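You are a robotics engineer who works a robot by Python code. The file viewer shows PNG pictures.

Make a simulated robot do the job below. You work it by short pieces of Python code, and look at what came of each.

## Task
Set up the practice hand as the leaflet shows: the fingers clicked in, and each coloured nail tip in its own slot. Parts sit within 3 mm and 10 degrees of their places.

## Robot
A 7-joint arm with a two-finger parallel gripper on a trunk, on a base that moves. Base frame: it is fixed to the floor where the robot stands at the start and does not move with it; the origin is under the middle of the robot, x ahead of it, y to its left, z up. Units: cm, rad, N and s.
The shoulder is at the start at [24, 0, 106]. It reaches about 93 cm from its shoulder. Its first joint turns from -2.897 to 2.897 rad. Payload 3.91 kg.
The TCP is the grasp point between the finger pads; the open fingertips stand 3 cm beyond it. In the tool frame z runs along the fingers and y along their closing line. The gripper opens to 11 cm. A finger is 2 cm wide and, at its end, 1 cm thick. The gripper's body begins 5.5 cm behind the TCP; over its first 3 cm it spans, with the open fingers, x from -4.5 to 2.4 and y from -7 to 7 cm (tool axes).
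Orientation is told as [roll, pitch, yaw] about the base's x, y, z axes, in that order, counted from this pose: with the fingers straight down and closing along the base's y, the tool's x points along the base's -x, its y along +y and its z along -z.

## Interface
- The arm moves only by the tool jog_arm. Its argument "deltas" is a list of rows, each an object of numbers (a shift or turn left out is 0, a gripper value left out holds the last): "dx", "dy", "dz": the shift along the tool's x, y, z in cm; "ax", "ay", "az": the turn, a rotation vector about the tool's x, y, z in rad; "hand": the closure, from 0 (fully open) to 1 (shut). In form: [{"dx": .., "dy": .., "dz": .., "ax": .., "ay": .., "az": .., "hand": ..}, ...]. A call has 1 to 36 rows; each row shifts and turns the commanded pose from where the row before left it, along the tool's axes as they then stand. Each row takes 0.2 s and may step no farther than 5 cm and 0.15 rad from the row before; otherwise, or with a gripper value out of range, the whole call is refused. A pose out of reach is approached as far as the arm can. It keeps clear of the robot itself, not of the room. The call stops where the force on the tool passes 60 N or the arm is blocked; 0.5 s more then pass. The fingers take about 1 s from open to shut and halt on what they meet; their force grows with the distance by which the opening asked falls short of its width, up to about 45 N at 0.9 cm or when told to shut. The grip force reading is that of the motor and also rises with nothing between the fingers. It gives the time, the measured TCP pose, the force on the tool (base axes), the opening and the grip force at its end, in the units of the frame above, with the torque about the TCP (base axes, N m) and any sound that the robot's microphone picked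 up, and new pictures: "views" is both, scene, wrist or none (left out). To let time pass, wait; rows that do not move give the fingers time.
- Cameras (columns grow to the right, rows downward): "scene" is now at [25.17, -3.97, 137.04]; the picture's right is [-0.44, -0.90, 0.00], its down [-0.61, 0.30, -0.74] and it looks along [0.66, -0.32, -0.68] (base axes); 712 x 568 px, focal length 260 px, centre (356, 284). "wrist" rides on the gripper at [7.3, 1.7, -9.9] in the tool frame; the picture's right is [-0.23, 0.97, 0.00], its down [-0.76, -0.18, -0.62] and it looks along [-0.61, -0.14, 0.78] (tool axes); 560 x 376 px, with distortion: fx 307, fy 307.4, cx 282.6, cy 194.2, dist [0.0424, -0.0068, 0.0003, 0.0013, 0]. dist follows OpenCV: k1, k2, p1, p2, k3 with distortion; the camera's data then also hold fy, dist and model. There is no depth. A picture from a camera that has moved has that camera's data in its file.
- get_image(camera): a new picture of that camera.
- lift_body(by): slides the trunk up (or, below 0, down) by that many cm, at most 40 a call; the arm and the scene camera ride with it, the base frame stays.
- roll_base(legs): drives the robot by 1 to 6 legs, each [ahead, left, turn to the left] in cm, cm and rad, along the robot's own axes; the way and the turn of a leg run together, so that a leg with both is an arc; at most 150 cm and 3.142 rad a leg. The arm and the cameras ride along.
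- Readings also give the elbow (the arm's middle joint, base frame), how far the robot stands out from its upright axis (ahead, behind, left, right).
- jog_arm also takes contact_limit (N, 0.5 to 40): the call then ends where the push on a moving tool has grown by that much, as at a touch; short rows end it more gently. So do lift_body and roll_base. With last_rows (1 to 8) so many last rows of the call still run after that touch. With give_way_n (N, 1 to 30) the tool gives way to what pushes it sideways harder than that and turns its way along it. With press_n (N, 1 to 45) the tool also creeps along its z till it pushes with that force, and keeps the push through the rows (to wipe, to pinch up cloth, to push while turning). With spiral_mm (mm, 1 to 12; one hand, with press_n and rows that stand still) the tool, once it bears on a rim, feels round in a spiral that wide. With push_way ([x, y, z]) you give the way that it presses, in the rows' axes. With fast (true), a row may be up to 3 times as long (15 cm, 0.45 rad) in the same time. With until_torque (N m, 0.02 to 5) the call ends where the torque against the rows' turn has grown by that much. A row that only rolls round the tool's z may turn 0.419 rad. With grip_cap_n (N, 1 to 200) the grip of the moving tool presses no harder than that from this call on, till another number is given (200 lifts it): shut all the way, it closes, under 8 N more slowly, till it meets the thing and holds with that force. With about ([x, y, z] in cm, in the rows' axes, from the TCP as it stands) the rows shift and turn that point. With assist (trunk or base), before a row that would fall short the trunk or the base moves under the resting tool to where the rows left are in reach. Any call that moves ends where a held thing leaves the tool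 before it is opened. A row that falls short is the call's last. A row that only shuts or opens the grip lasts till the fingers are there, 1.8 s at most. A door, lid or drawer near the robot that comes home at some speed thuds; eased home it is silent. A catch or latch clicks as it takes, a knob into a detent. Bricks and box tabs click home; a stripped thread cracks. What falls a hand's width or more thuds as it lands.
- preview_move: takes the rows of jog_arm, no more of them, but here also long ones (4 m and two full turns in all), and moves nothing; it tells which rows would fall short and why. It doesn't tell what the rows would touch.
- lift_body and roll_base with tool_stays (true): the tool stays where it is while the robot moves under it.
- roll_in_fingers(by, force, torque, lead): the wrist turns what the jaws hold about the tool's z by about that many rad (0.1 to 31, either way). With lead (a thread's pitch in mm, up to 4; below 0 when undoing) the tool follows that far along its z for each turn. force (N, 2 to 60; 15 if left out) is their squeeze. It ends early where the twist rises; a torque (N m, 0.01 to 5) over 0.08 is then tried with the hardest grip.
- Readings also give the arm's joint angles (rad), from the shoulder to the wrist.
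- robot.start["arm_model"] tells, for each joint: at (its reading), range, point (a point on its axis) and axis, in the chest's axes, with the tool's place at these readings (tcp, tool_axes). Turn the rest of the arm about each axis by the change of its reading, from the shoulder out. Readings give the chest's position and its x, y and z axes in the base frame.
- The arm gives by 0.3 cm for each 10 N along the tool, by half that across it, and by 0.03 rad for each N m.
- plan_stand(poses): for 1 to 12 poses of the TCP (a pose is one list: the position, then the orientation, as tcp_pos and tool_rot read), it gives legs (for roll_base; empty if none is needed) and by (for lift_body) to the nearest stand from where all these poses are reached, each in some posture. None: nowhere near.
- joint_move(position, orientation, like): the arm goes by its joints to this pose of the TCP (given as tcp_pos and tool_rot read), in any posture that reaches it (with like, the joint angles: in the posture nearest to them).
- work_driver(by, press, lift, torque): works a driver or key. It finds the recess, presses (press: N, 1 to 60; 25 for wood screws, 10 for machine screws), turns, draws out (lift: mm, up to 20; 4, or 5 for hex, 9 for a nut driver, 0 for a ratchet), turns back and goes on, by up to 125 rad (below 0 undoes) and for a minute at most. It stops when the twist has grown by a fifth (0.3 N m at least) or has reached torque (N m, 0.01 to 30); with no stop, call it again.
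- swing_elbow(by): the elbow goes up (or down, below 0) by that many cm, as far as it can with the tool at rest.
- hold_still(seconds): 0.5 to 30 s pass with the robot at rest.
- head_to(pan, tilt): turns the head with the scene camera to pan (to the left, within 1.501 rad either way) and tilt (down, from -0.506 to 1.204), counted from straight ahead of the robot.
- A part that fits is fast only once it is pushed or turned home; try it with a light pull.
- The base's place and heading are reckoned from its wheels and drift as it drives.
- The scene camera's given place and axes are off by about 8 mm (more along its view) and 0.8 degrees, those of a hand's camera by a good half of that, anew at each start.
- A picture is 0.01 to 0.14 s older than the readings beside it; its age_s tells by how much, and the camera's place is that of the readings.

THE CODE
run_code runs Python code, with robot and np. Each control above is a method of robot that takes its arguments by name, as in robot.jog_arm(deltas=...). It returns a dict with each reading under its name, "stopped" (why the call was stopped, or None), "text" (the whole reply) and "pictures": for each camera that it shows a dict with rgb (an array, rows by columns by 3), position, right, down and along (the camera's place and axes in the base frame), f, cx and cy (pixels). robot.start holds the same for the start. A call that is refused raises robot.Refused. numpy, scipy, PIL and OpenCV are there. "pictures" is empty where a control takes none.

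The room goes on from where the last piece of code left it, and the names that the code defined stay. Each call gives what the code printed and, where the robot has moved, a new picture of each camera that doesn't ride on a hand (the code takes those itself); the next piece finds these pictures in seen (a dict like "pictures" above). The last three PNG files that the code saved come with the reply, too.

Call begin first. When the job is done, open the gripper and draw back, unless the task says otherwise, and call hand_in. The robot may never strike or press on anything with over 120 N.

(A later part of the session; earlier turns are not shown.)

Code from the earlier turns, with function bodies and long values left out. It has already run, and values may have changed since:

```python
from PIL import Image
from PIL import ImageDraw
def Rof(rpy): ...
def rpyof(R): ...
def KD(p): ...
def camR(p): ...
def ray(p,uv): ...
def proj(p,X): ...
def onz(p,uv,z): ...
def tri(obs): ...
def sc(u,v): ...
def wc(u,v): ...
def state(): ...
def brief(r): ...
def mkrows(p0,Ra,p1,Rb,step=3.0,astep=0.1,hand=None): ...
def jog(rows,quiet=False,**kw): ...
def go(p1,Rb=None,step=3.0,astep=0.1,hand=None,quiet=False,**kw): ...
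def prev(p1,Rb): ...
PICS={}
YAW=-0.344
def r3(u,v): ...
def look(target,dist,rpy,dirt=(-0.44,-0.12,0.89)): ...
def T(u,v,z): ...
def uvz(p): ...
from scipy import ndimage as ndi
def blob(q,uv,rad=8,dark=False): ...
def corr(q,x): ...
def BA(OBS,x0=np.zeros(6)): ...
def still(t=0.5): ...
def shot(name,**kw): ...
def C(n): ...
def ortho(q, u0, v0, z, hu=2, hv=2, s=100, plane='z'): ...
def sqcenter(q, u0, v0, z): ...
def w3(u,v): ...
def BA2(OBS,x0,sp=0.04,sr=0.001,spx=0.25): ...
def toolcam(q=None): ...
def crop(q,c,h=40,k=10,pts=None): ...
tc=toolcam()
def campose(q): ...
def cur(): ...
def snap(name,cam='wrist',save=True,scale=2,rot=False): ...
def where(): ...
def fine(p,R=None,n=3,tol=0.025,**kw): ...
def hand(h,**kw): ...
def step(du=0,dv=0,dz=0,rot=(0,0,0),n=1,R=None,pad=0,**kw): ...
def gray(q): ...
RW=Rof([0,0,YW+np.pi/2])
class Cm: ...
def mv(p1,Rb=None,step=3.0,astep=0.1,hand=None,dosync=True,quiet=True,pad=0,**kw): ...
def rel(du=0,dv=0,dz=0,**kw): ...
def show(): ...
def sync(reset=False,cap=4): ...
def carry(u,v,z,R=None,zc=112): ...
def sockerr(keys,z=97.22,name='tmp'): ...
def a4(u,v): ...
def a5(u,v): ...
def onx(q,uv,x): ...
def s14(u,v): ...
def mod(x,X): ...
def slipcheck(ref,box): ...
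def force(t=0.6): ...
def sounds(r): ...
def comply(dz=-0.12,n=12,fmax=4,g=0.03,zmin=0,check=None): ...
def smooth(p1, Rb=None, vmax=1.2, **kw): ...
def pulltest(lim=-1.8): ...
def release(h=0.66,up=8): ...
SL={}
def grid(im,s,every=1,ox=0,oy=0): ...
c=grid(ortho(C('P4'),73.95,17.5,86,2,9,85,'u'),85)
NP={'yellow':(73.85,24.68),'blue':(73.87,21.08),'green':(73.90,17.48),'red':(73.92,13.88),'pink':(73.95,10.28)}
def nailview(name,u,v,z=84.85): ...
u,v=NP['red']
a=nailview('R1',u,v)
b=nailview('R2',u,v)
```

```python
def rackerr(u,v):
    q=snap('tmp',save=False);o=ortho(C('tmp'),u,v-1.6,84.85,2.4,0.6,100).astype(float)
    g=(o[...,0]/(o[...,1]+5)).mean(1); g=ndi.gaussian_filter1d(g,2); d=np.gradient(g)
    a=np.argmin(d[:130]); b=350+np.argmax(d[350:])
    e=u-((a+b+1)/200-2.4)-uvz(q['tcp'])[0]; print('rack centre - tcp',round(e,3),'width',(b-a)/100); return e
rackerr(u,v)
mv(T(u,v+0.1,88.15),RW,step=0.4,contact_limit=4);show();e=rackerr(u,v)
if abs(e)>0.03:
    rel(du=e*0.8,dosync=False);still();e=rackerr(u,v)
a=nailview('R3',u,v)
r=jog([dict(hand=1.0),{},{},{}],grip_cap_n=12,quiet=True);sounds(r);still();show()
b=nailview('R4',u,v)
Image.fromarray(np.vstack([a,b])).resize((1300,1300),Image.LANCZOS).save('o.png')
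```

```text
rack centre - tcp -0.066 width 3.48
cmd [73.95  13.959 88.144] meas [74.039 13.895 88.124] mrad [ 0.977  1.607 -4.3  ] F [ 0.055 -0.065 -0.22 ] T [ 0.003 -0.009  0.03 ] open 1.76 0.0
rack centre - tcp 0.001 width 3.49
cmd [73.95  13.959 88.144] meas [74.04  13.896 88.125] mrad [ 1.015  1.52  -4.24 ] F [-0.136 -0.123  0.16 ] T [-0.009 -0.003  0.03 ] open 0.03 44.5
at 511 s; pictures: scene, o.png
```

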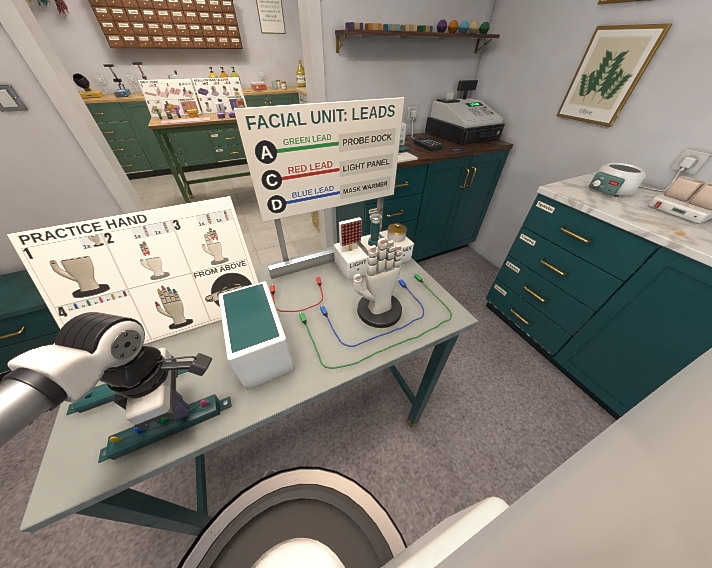

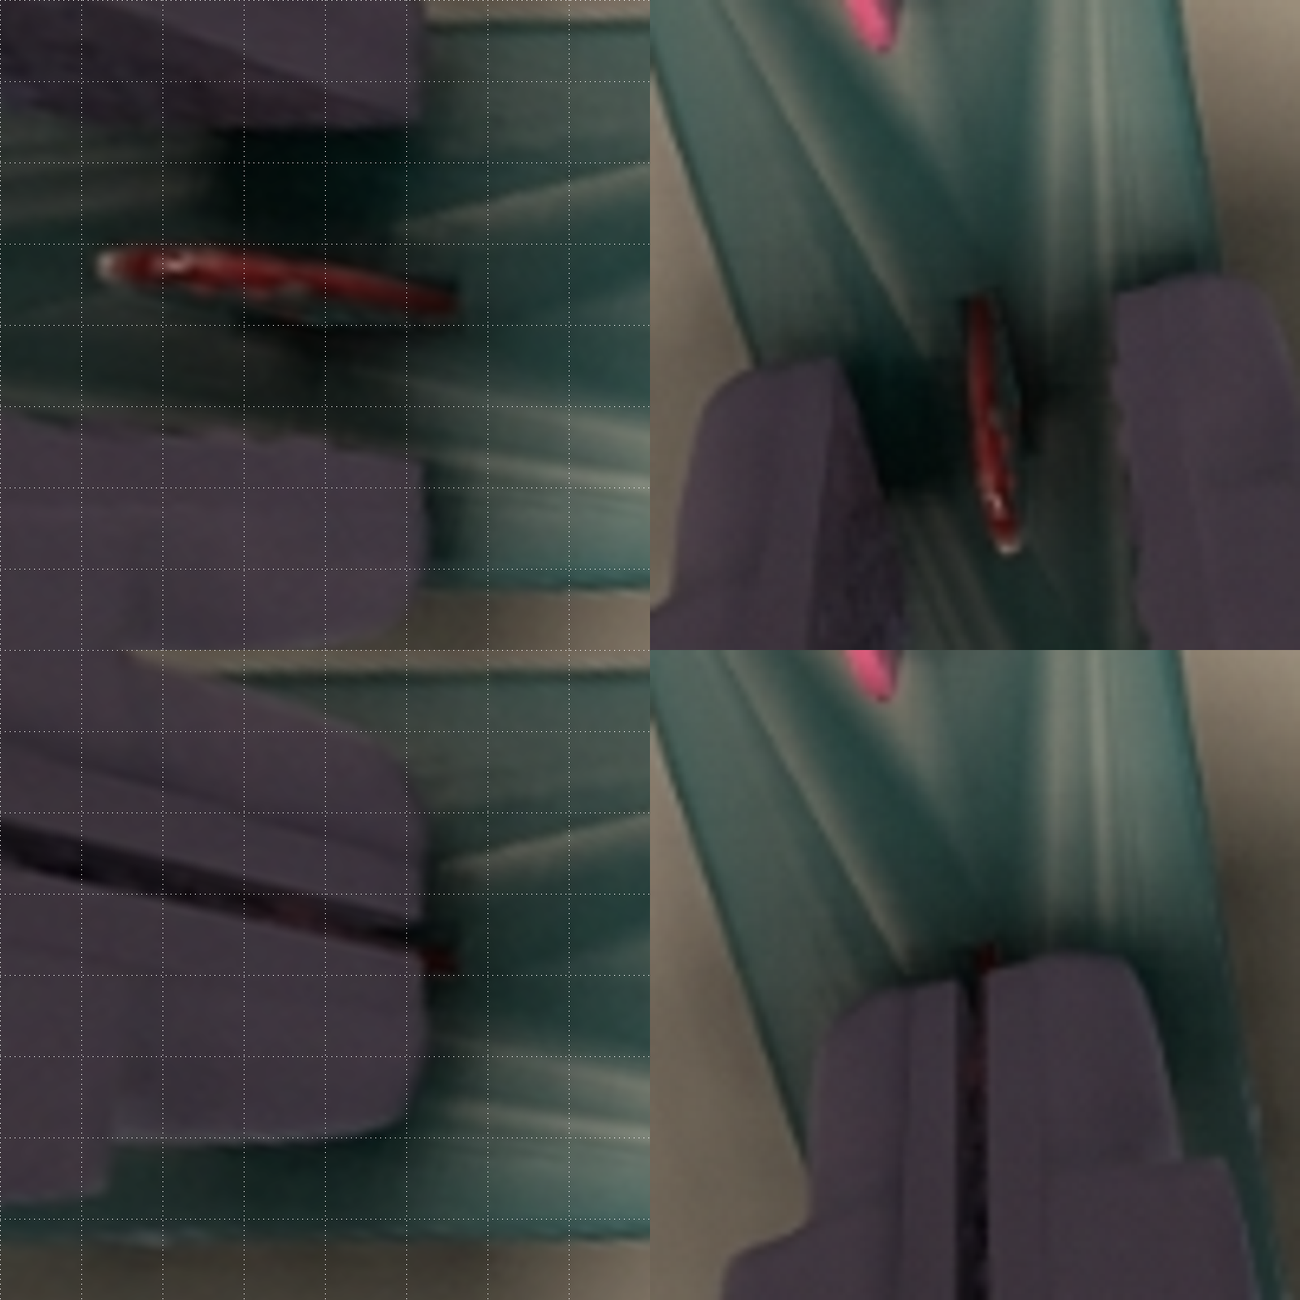

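```python
r=jog([{},{},{}],grip_cap_n=12,quiet=True);still();show()
rel(dz=0.5,step=0.25,contact_limit=8,dosync=False);still();show()
rel(dz=2.0,step=0.4,contact_limit=8);show()
smooth(Cm.p+T(0,0,5),RW,0.8);show()
q=snap('R5',save=False);s=snap('S2','scene',save=False)
Image.fromarray(np.hstack([crop(q,(283,120),25,16),crop(s,proj(s,Cm.p-[0,0,3])[0],25,16)])).save('o.png')
```

```text
cmd [73.95  13.959 88.144] meas [74.04  13.896 88.125] mrad [ 1.004  1.549 -4.273] F [-0.27   0.636  0.23 ] T [-0.016  0.015  0.01 ] open 0.03 44.8
cmd [73.95  13.959 88.644] meas [74.011 14.044 88.782] mrad [ 0.93  -2.982 -2.835] F [ 0.799 -0.362  0.01 ] T [-0.006 -0.013  0.02 ] open 0.03 45.0
cmd [73.97  13.948 90.648] meas [74.031 13.916 90.663] mrad [-0.86   0.355 -3.318] F [-0.02   0.056  0.12 ] T [-0.006 -0.013  0.02 ] open 0.03 44.8
cmd [73.978 13.985 95.656] meas [74.003 14.093 95.677] mrad [ 1.104  0.709 -1.652] F [-0.007  0.167  0.13 ] T [0.009 0.035 0.01 ] open 0.03 44.8
at 519 s; pictures: scene, o.png
```

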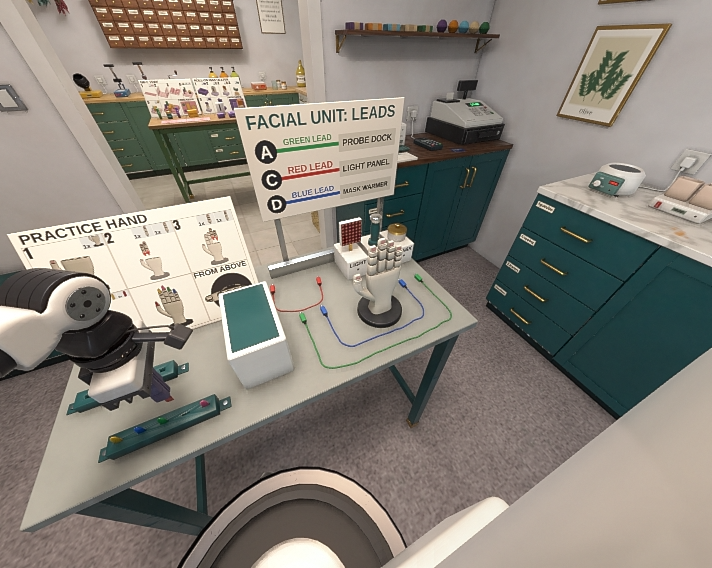

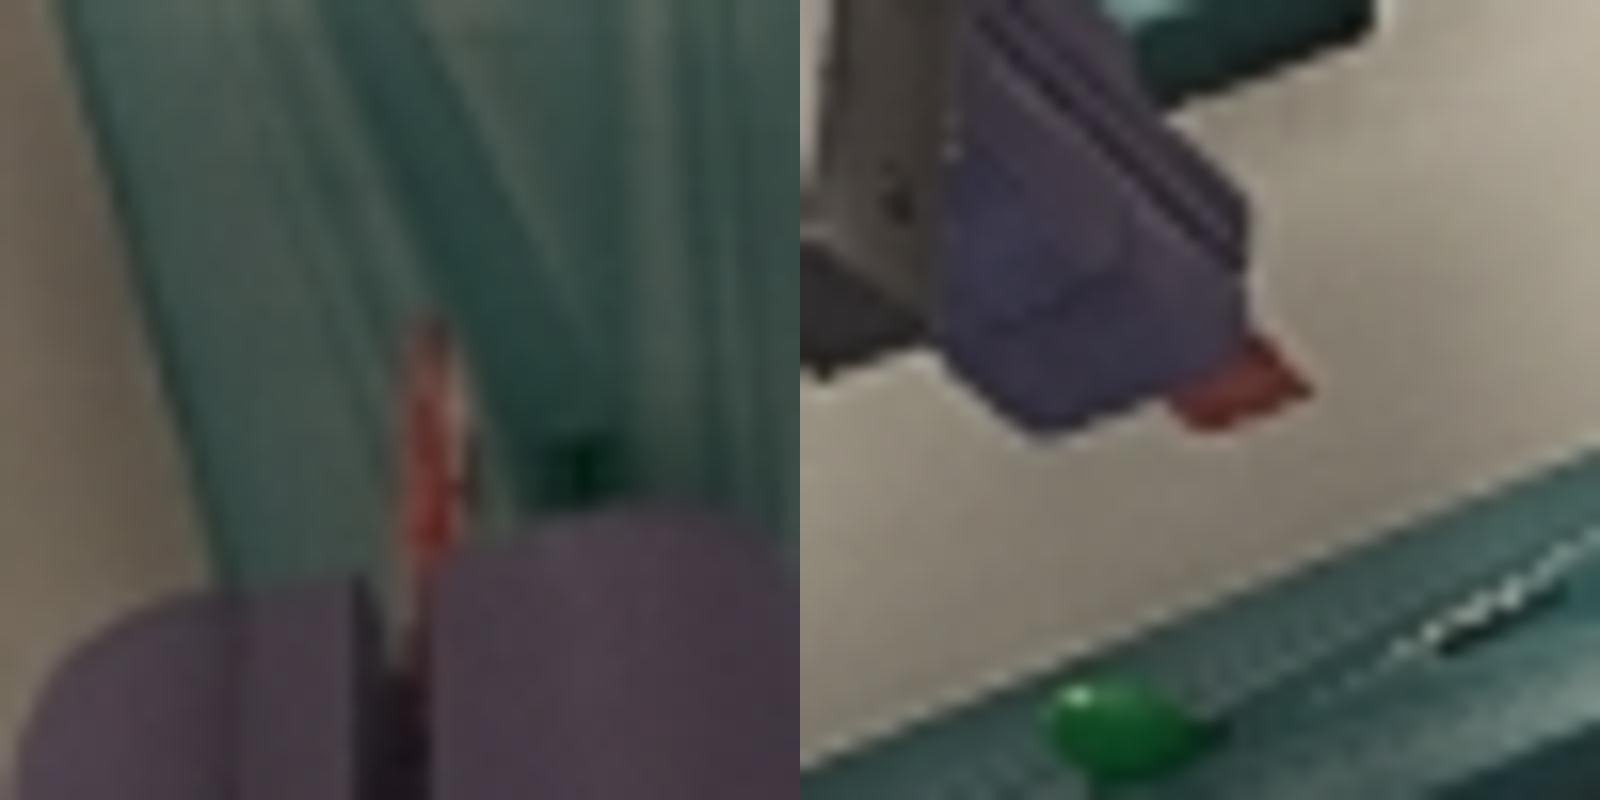

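```python
e0=onz(tc,(233+(982-650)/6.5-.5,80+(297)/6.5-.5),88.14-84.85);print('edge at rack top',e0)
c=(258+428/16-.5,95+315/16-.5)
for x in (0.7,0.75,0.8): print(onx(tc,c,x))
def nailpx(name=None,box=(272,100,298,132)):
    q=PICS[name] if name else snap('tmp',save=False)
    return crop(q,(283,120),25,8)
ims=[nailpx('R5')]
smooth(T(74,14,111),RW,1.0);show();ims.append(nailpx())
smooth(T(77,-5,111),RW,1.0);show();ims.append(nailpx())
th=SL['th']
smooth(T(th[0],th[1]+0.3,111),RW,1.0);show();ims.append(nailpx())
Image.fromarray(np.hstack(ims)).save('o.png')
```

```text
edge at rack top [0.809 0.017 3.29 ]
[0.7   0.034 4.732]
[0.75  0.044 4.619]
[0.8   0.055 4.505]
cmd [ 73.969  14.01  111.017] meas [ 73.875  14.039 111.067] mrad [ 0.999  0.409 -3.185] F [ 0.214 -0.093 -0.2  ] T [-0.003 -0.022 -0.01 ] open 0.03 45.1
cmd [ 76.965  -5.049 110.998] meas [ 76.86   -5.196 110.994] mrad [ 2.146  1.199 -2.628] F [-0.236 -0.201  0.38 ] T [ 0.    0.   -0.03] open 0.03 45.0
cmd [ 82.288 -26.853 110.999] meas [ 82.197 -26.852 110.996] mrad [-1.84  -5.805  5.584] F [-0.26  -0.253 -0.12 ] T [ 0.022 -0.003  0.04 ] open 0.03 44.7
at 537 s; pictures: scene, o.png
```

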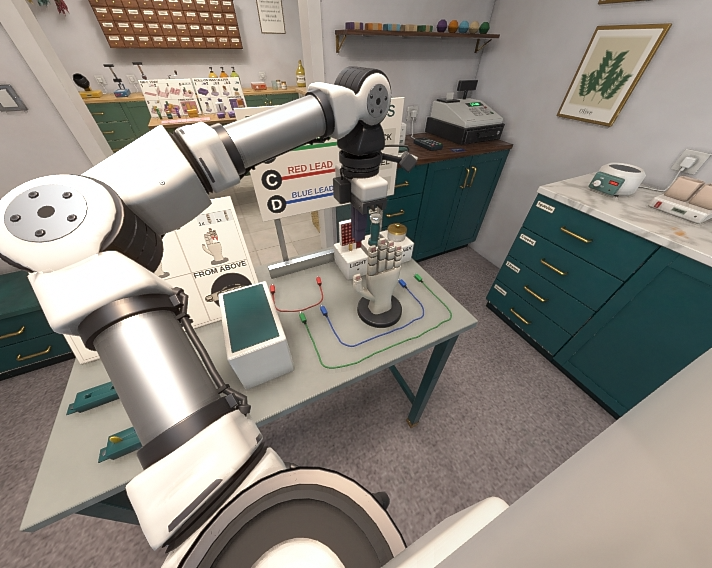

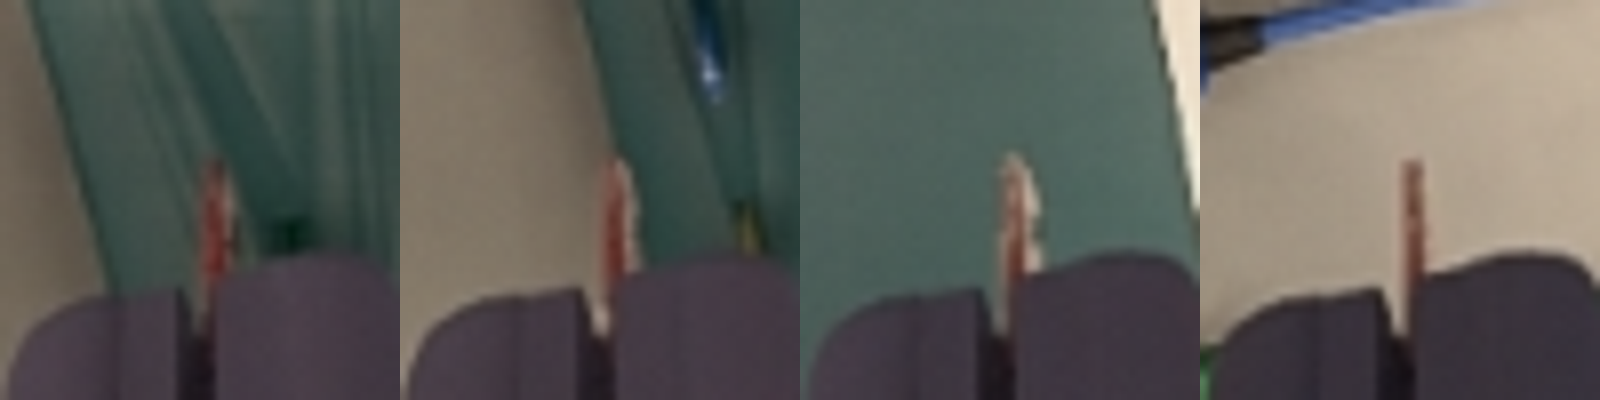

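```python
NT=np.array([0.16,0.02,4.55])
def slotview(k,name='tmp',nt=None):
    nt=NT if nt is None else nt
    q=snap(name,save=False);s=SL[k];N=uvz(q['tcp']+q['R']@nt)
    # centred on where the tip would land
    o=ortho(C(name),N[0],N[1],s[2],0.8,1.6,250); o=grid(o,250,0.2)
    im=Image.fromarray(o);d=ImageDraw.Draw(im);d.rectangle((400-0.61*250,200-0.11*250,400+0.61*250,200+0.11*250),outline=(0,255,255))
    print('tip',N,'above slot',round(N[2]-s[2],2),'slot - tip (reported)',s[:2]-N[:2])
    return np.hstack([np.array(im),crop(q,(283,110),25,8)])
smooth(T(th[0],th[1]+0.16,105),RW,0.8,contact_limit=3);show();a=slotview('th')
smooth(T(th[0],th[1]+0.16,103.3),RW,0.5,contact_limit=3);show();b=slotview('th')
Image.fromarray(np.vstack([a,b])).save('o.png');q=snap('R6',scale=2)
```

```text
cmd [ 82.271 -26.998 104.996] meas [ 82.13  -27.012 104.984] mrad [-2.005 -5.355  6.002] F [-0.294 -0.158  0.14 ] T [0.012 0.026 0.04 ] open 0.03 44.8
tip [ 82.136 -27.182 100.435] above slot 3.64 slot - tip (reported) [0.183 0.028]
cmd [ 82.315 -27.031 103.302] meas [ 82.304 -27.144 103.306] mrad [-1.921 -6.206  5.71 ] F [ 0.004 -0.338 -0.12 ] T [ 0.022 -0.003  0.   ] open 0.03 44.9
tip [ 82.314 -27.313  98.757] above slot 1.96 slot - tip (reported) [0.004 0.159]
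at 543 s; pictures: scene, o.png, R6.png
```

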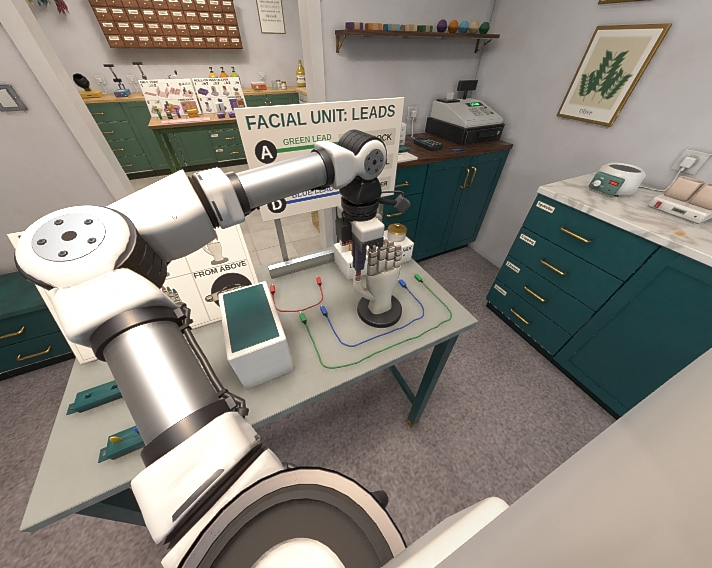

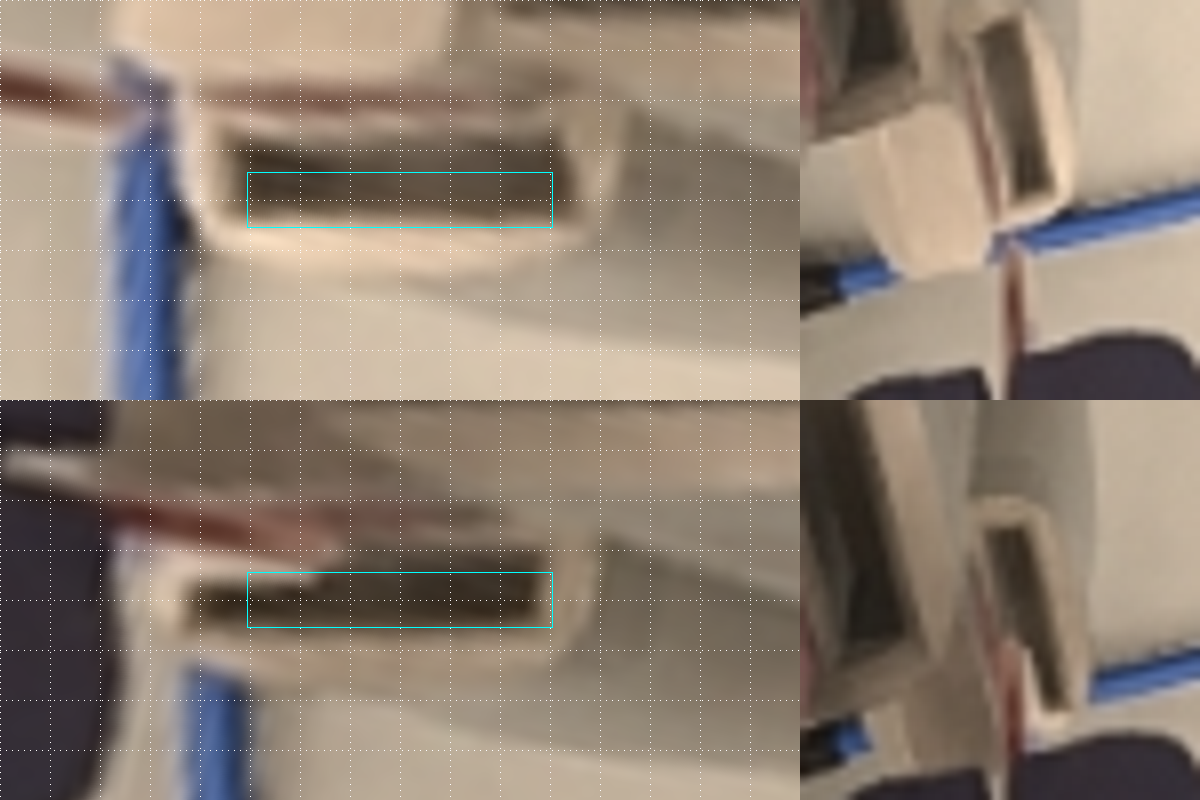

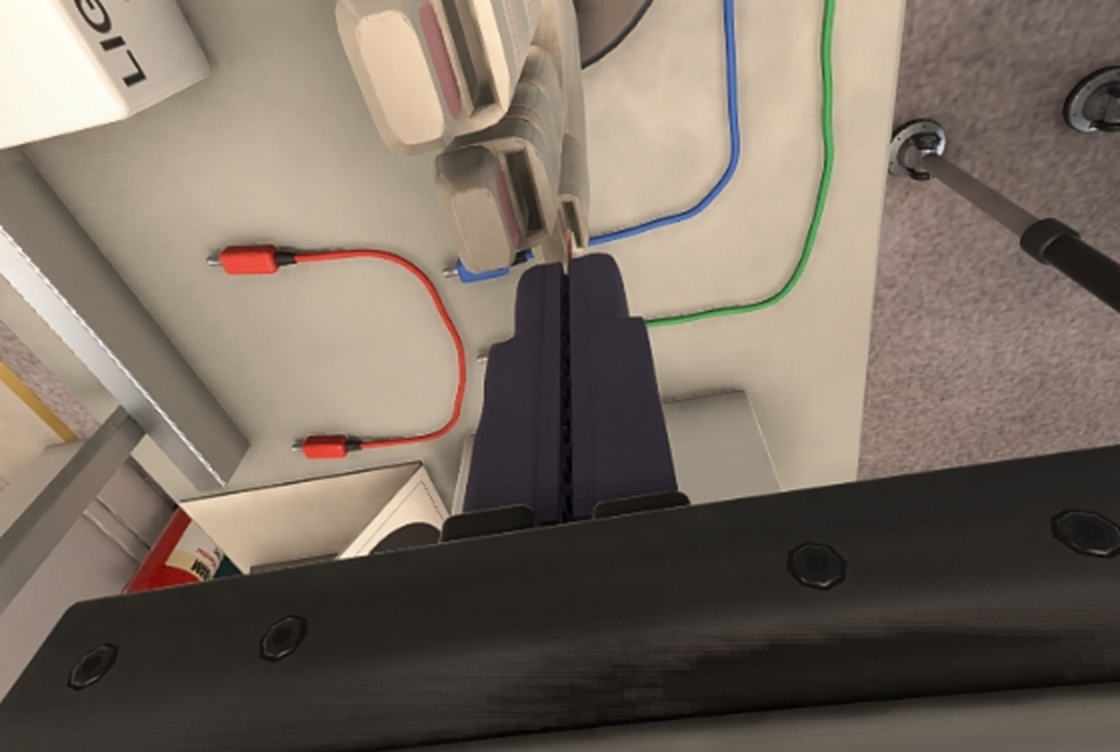

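```python
rel(0.02,0.12,-0.9,step=0.2,dosync=False,contact_limit=3);still();show();a=slotview('th')
rel(0,0,-0.6,step=0.15,dosync=False,contact_limit=3);still();show();b=slotview('th')
Image.fromarray(np.vstack([a,b])).save('o.png')
```

```text
cmd [ 82.335 -26.911 102.402] meas [ 82.345 -26.899 102.469] mrad [-1.62  -6.599  4.752] F [ 0.043 -0.091  0.13 ] T [ 0.003 -0.009 -0.02 ] open 0.03 45.1
tip [ 82.356 -27.066  97.919] above slot 1.12 slot - tip (reported) [-0.038 -0.088]
cmd [ 82.335 -26.911 101.802] meas [ 82.247 -26.931 101.869] mrad [-2.819 -5.707  4.815] F [-0.178 -1.222  1.16 ] T [-0.026  0.044  0.   ] open 0.03 44.9
tip [ 82.255 -27.104  97.319] above slot 0.52 slot - tip (reported) [ 0.064 -0.049]
at 547 s; pictures: scene, o.png
```

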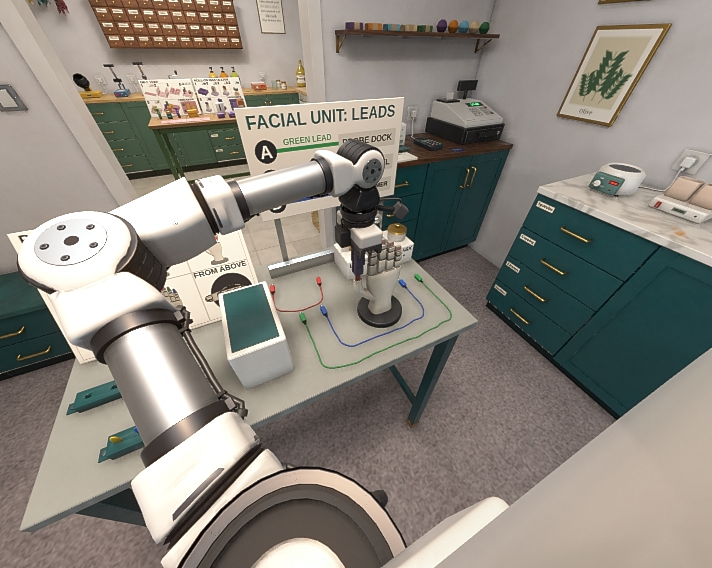

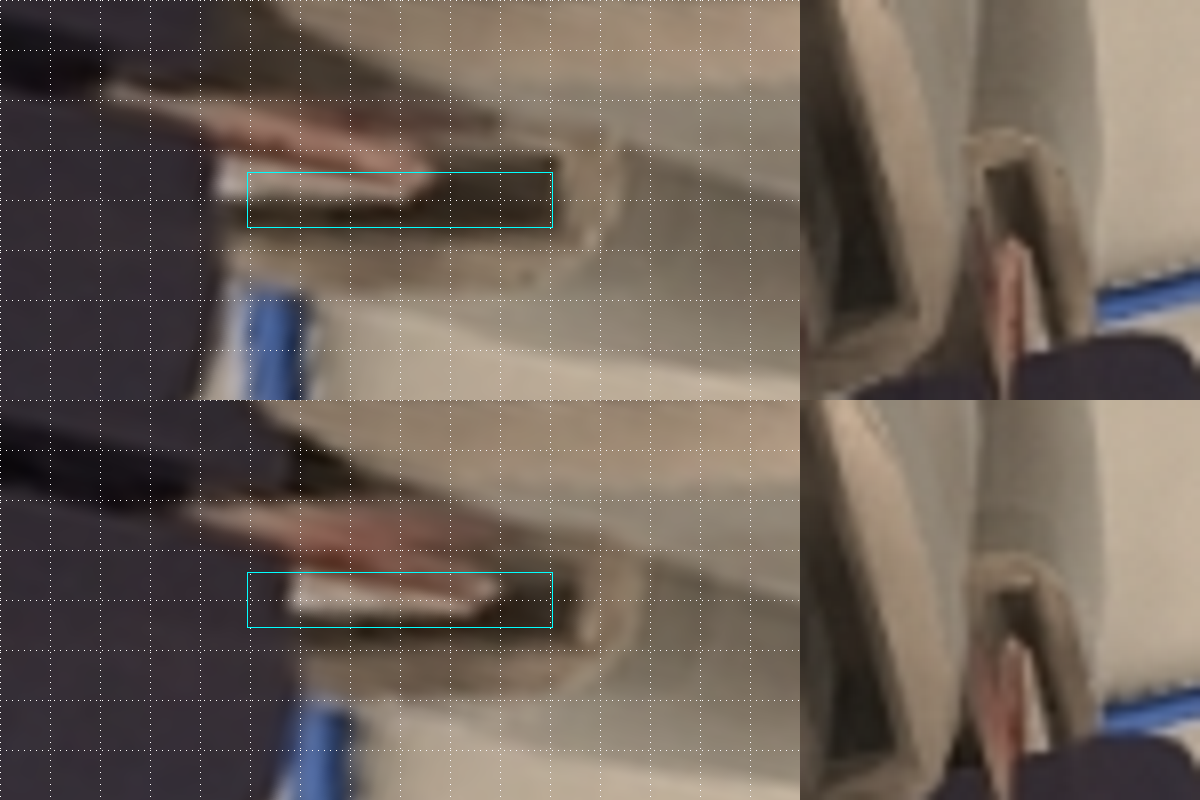

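```python
rel(-0.01,-0.12,0.03,dosync=False);still();show();a=slotview('th')
comply(dz=-0.1,n=4,fmax=2.5,zmin=100)
b=slotview('th')
Image.fromarray(np.vstack([a,b])).save('o.png')
```

```text
cmd [ 82.325 -27.031 101.832] meas [ 82.401 -27.076 101.843] mrad [-2.317 -5.829  4.281] F [ 0.308 -0.357 -0.08 ] T [-0.012 -0.026  0.04 ] open 0.03 45.0
tip [ 82.409 -27.247  97.293] above slot 0.49 slot - tip (reported) [-0.091  0.093]
cmd [ 82.325 -27.031 101.732] meas [ 82.33  -27.104 101.839] F [ 0.14   0.114 -0.11 ] open 0.03
cmd [ 82.325 -27.031 101.632] meas [ 82.309 -27.123 101.662] F [-0.211 -0.033  0.12 ] open 0.03
cmd [ 82.325 -27.031 101.532] meas [ 82.262 -27.108 101.622] F [-0.186 -0.014 -0.06 ] open 0.03
cmd [ 82.325 -27.031 101.432] meas [ 82.218 -27.178 101.599] F [-0.028  0.404 -0.24 ] open 0.03
tip [ 82.222 -27.35   97.05 ] above slot 0.25 slot - tip (reported) [0.097 0.197]
at 553 s; pictures: scene, o.png
```

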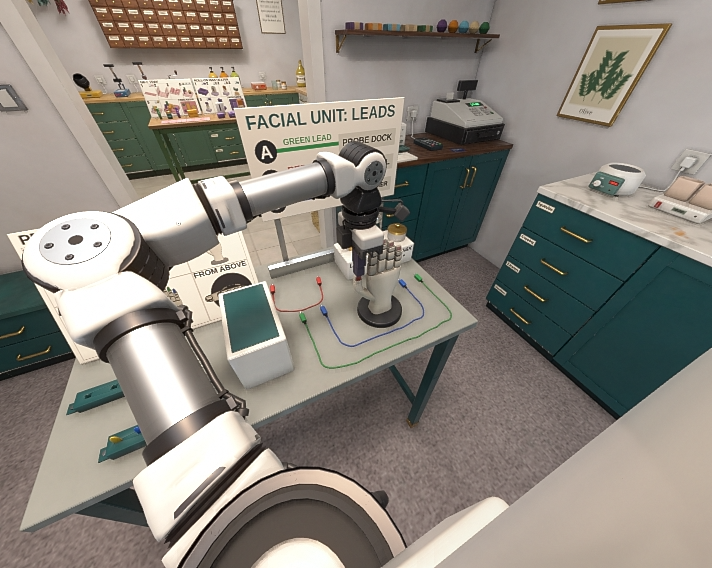

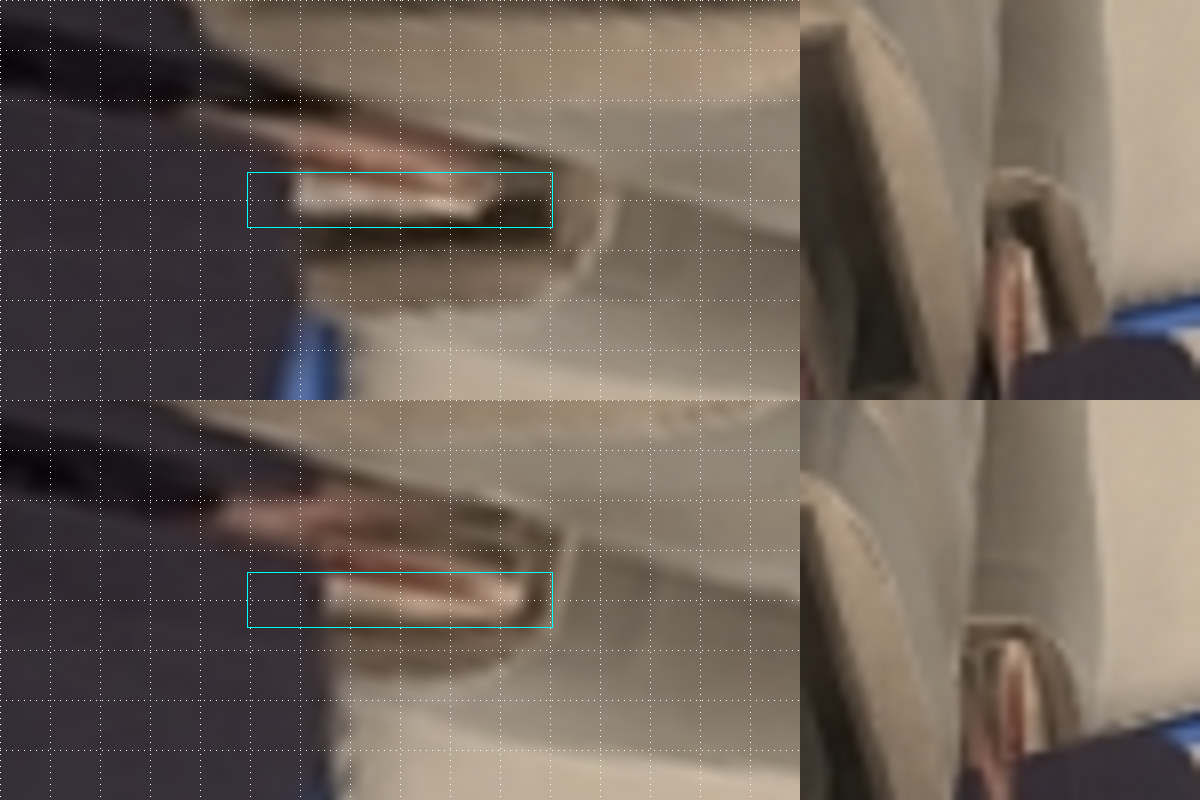

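```python
comply(dz=-0.1,n=10,fmax=2.0,zmin=100.3)
b=slotview('th');s=snap('S2','scene',save=False)
Image.fromarray(np.hstack([b,crop(s,proj(s,T(82.3,-27,98))[0],20,10)])).save('o.png')
```

```text
cmd [ 82.325 -27.013 101.332] meas [ 82.255 -27.11  101.511] F [ 0.355 -0.308  0.1  ] open 0.03
cmd [ 82.325 -27.013 101.232] meas [ 82.281 -27.207 101.152] F [ 0.144 -0.076 -0.02 ] open 0.03
cmd [ 82.325 -27.013 101.132] meas [ 82.218 -27.025 101.161] F [-0.497 -0.391  0.03 ] open 0.03
cmd [ 82.31  -27.013 101.032] meas [ 82.177 -27.251 101.145] F [0.17  0.029 0.17 ] open 0.03
cmd [ 82.31  -27.013 100.932] meas [ 82.168 -27.259 101.102] F [0.373 0.144 1.63 ] open 0.03
cmd [ 82.31  -27.013 100.832] meas [ 82.212 -27.059 101.134] F [ 2.259 -0.88   2.49 ] open 0.03
tip [ 82.234 -27.232  96.584] above slot -0.21 slot - tip (reported) [0.085 0.079]
at 560 s; pictures: scene, o.png
```

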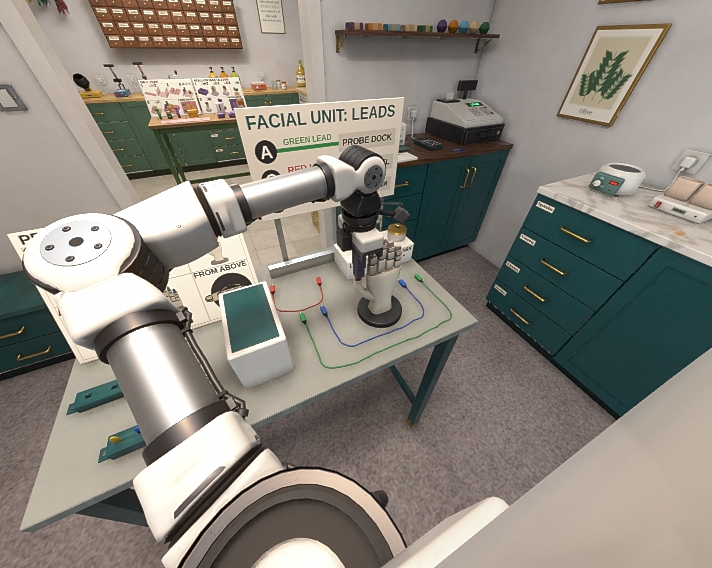

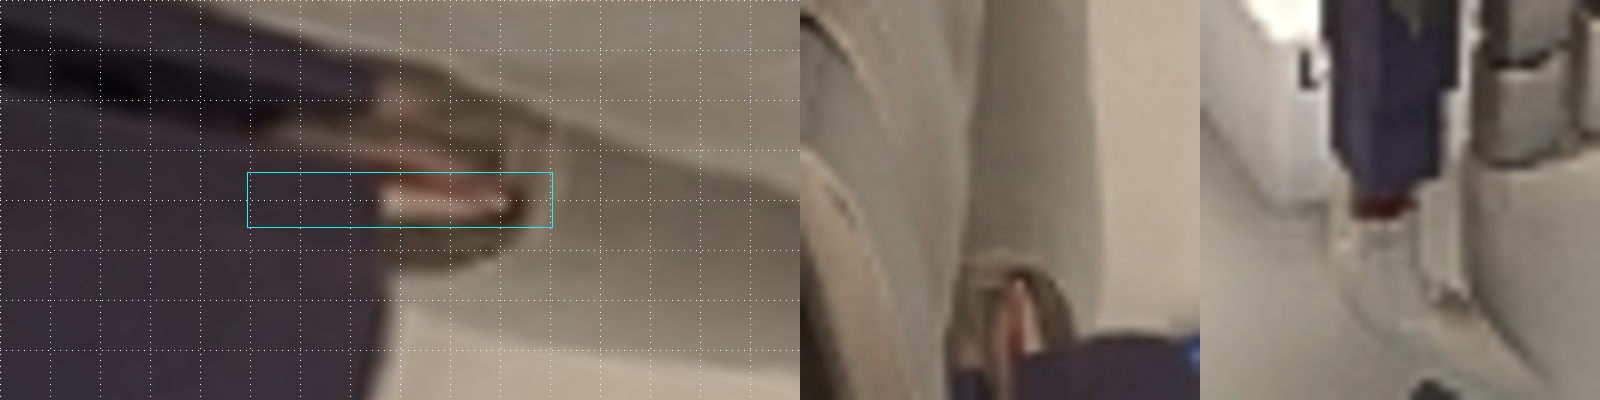

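```python
rel(0.02,-0.02,0.3,dosync=False);print(force())
def nudge(a=0.13):
    for d in [(a,0),(-a,0),(0,a),(0,-a)]:
        rel(d[0],d[1],0,dosync=False);F=force();rel(-d[0],-d[1],0,dosync=False);print(d,F)
    print(force())
nudge()
```

```text
[-0.238 -0.552 -0.07 ]
(0.13, 0) [-0.608  0.186 -0.11 ]
(-0.13, 0) [2.243 0.856 0.12 ]
(0, 0.13) [-0.931 -2.532  0.2  ]
(0, -0.13) [-1.225  1.165  0.   ]
[ 0.003 -0.987  0.11 ]
at 568 s; pictures: scene
```

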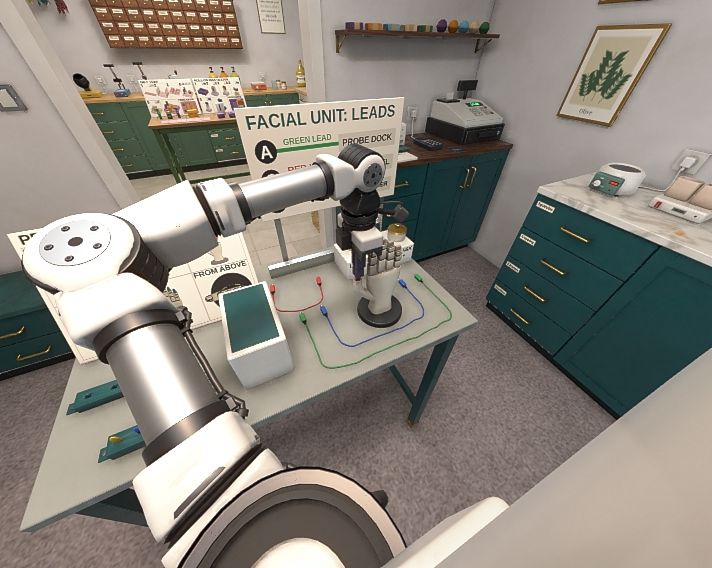

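```python
rel(0.01,-0.02,-0.1,dosync=False)
comply(dz=-0.08,n=7,fmax=5.5,zmin=100.3)
```

```text
cmd [ 82.34  -27.053 100.952] meas [ 82.274 -27.195 101.114] F [-0.078  0.248  0.4  ] open 0.03
cmd [ 82.34  -27.053 100.872] meas [ 82.324 -27.203 101.111] F [-0.503  1.137  2.7  ] open 0.03
cmd [ 82.325 -27.019 100.792] meas [ 82.319 -27.2   101.114] F [-0.147  0.351  2.33 ] open 0.03
cmd [ 82.325 -27.019 100.712] meas [ 82.345 -27.203 101.078] F [-0.759 -0.877  4.17 ] open 0.03
cmd [ 82.302 -27.045 100.632] meas [ 82.324 -27.216 101.073] F [0.362 0.236 6.89 ] open 0.03
at 574 s; pictures: scene
```

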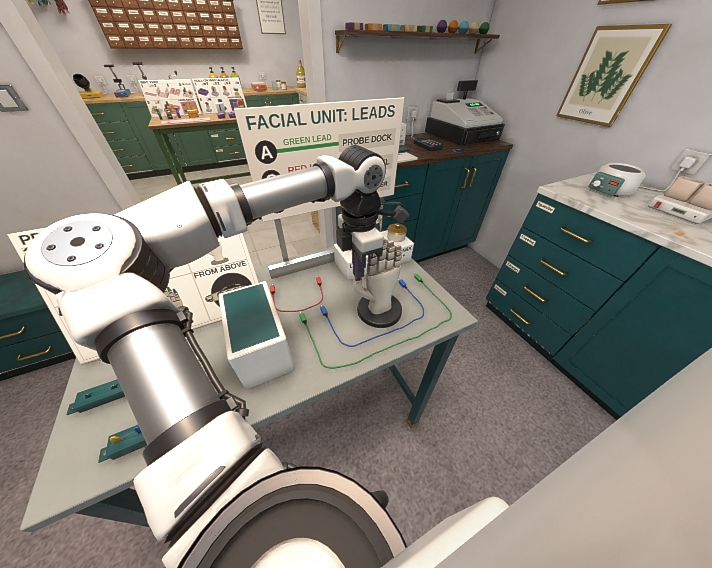

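```python
rel(0,0,0.3,dosync=False,step=0.1);print(force())
r=hand(0.86,quiet=True);sounds(r);sync(True);show()
q=snap('R7',save=False)
rel(dz=2.5,step=0.5,contact_limit=4);q2=snap('R8',save=False)
smooth(T(82.3,-27,112),RW,1.2)
s=snap('S2','scene',save=False)
Image.fromarray(np.hstack([crop(q,(283,130),40,6),crop(q2,(283,110),40,6),crop(s,proj(s,T(82.3,-30,100))[0],30,8)])).save('o.png')
```

```text
[-0.141 -0.082  0.48 ]
cmd [ 82.36  -27.158 101.053] meas [ 82.36  -27.158 101.053] mrad [2.364 2.753 3.027] F [ 0.022 -0.003 -0.2  ] T [0.025 0.02  0.02 ] open 1.54 0.2
at 582 s; pictures: scene, o.png
```

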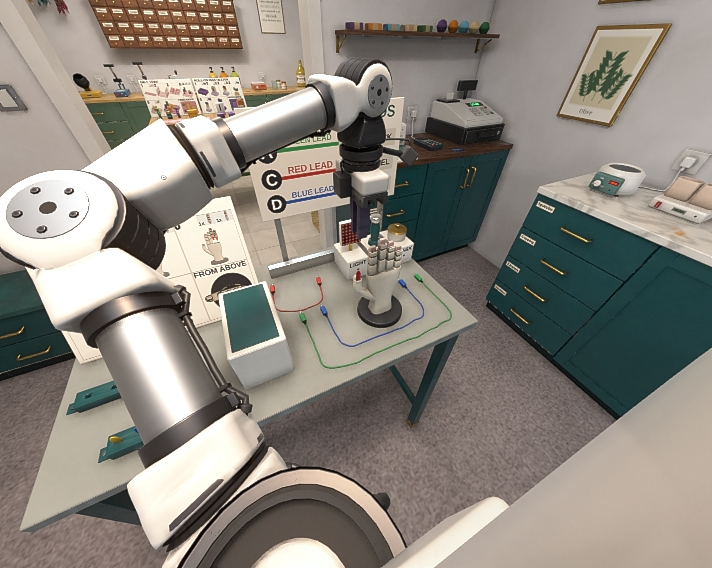

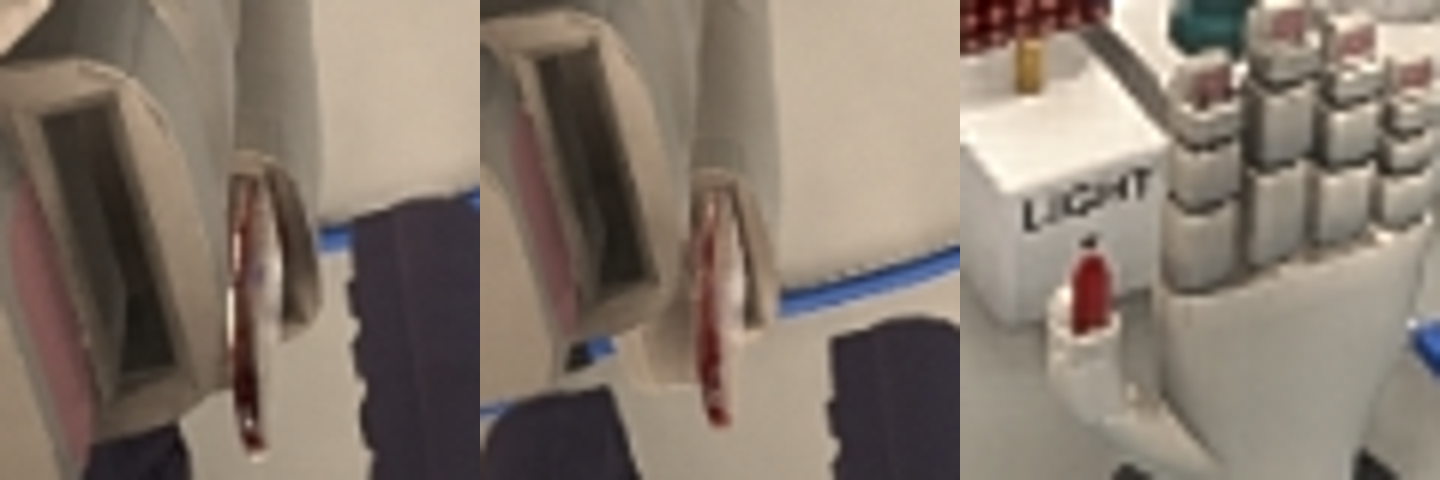

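```python
def picknail(col):
    u,v=NP[col]
    carry(u,v+0.1,96,zc=112);hand(0.84,quiet=True)
    mv(T(u,v+0.1,92),RW);mv(T(u,v+0.1,90),RW,step=0.5,contact_limit=4);show();rackerr(u,v)
    r=mv(T(u,v+0.1,88.15),RW,step=0.4,contact_limit=4);show()
    if r['stopped']: raise Exception('touch')
    for i in range(4):
        e=rackerr(u,v)
        if abs(e)<0.035: break
        rel(du=e*0.7,dosync=False);still()
    p,R=cur();zg=0.6*Cm.p[2]+0.4*p[2]
    a=nailview(col+'0',u,v)
    r=jog([dict(hand=1.0),{},{},{}],grip_cap_n=12,quiet=True);sounds(r);still();show()
    rel(dz=0.5,step=0.25,contact_limit=8,dosync=False);still();show()
    rel(dz=2.0,step=0.4,contact_limit=8);show()
    smooth(T(u,v,112),RW,1.0);show()
    b=nailpx()
    return zg,a,b
def carrynail(k):
    s=SL[k];a=uvz(Cm.p)
    smooth(T((a[0]+s[0])/2,(a[1]+s[1])/2,115.5),RW,1.0);show();i1=nailpx()
    smooth(T(s[0],s[1]+3,115.5),RW,1.0);show();q=snap('n_'+k,save=False)
    return i1,crop(q,(283,120),25,16)
zg,a,b=picknail('yellow');print(zg)
i1,i2=carrynail('ix')
Image.fromarray(a).save('o.png');Image.fromarray(np.hstack([np.vstack([b,i1]),i2])).save('o2.png')
```

```text
cmd [73.855 24.738 89.994] meas [73.87  24.613 89.976] mrad [-1.33  -3.35  -0.546] F [ 0.022 -0.3   -0.01 ] T [-0.026  0.012  0.03 ] open 1.71 0.1
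rack centre - tcp 0.01 width 3.49
cmd [73.938 24.781 88.169] meas [74.202 24.785 88.226] mrad [ 0.032 -3.641 -1.098] F [-0.335 -0.014  0.01 ] T [-0.01   0.028  0.   ] open 1.71 0.0
rack centre - tcp -0.137 width 3.48
rack centre - tcp -0.005 width 3.49
cmd [73.842 24.781 88.169] meas [73.816 24.714 88.214] mrad [ 1.353 -2.576  0.777] F [ 0.329  0.001 -0.17 ] T [ 0.021  0.029 -0.01 ] open 0.1 16.9
cmd [73.842 24.781 88.669] meas [73.859 24.8   88.629] mrad [-1.475 -5.49  -1.033] F [ 2.154 -1.3   -0.94 ] T [-0.038 -0.131  0.01 ] open 0.1 16.7
cmd [73.867 24.798 90.666] meas [73.941 24.85  90.658] mrad [ 0.39  -3.228 -2.448] F [ 0.01  -0.326 -0.38 ] T [ 0.013 -0.006  0.   ] open 0.1 17.1
cmd [ 73.819  24.716 112.025] meas [ 73.727  24.825 112.102] mrad [-0.345 -2.426  0.672] F [-0.219  0.166  0.38 ] T [-0.016  0.015 -0.03 ] open 0.1 17.1
88.18745230703313
cmd [ 78.063  -3.029 115.532] meas [ 78.005  -2.907 115.63 ] mrad [-0.623 -2.466  1.461] F [0.048 0.102 0.22 ] T [-0.009 -0.003  0.   ] open 0.1 16.3
cmd [ 82.331 -27.854 115.552] meas [ 82.284 -27.849 115.708] mrad [-1.144 -3.514  0.056] F [-0.312  0.069 -0.14 ] T [-0.007  0.019 -0.01 ] open 0.1 16.4
at 626 s; pictures: scene, o.png, o2.png
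```

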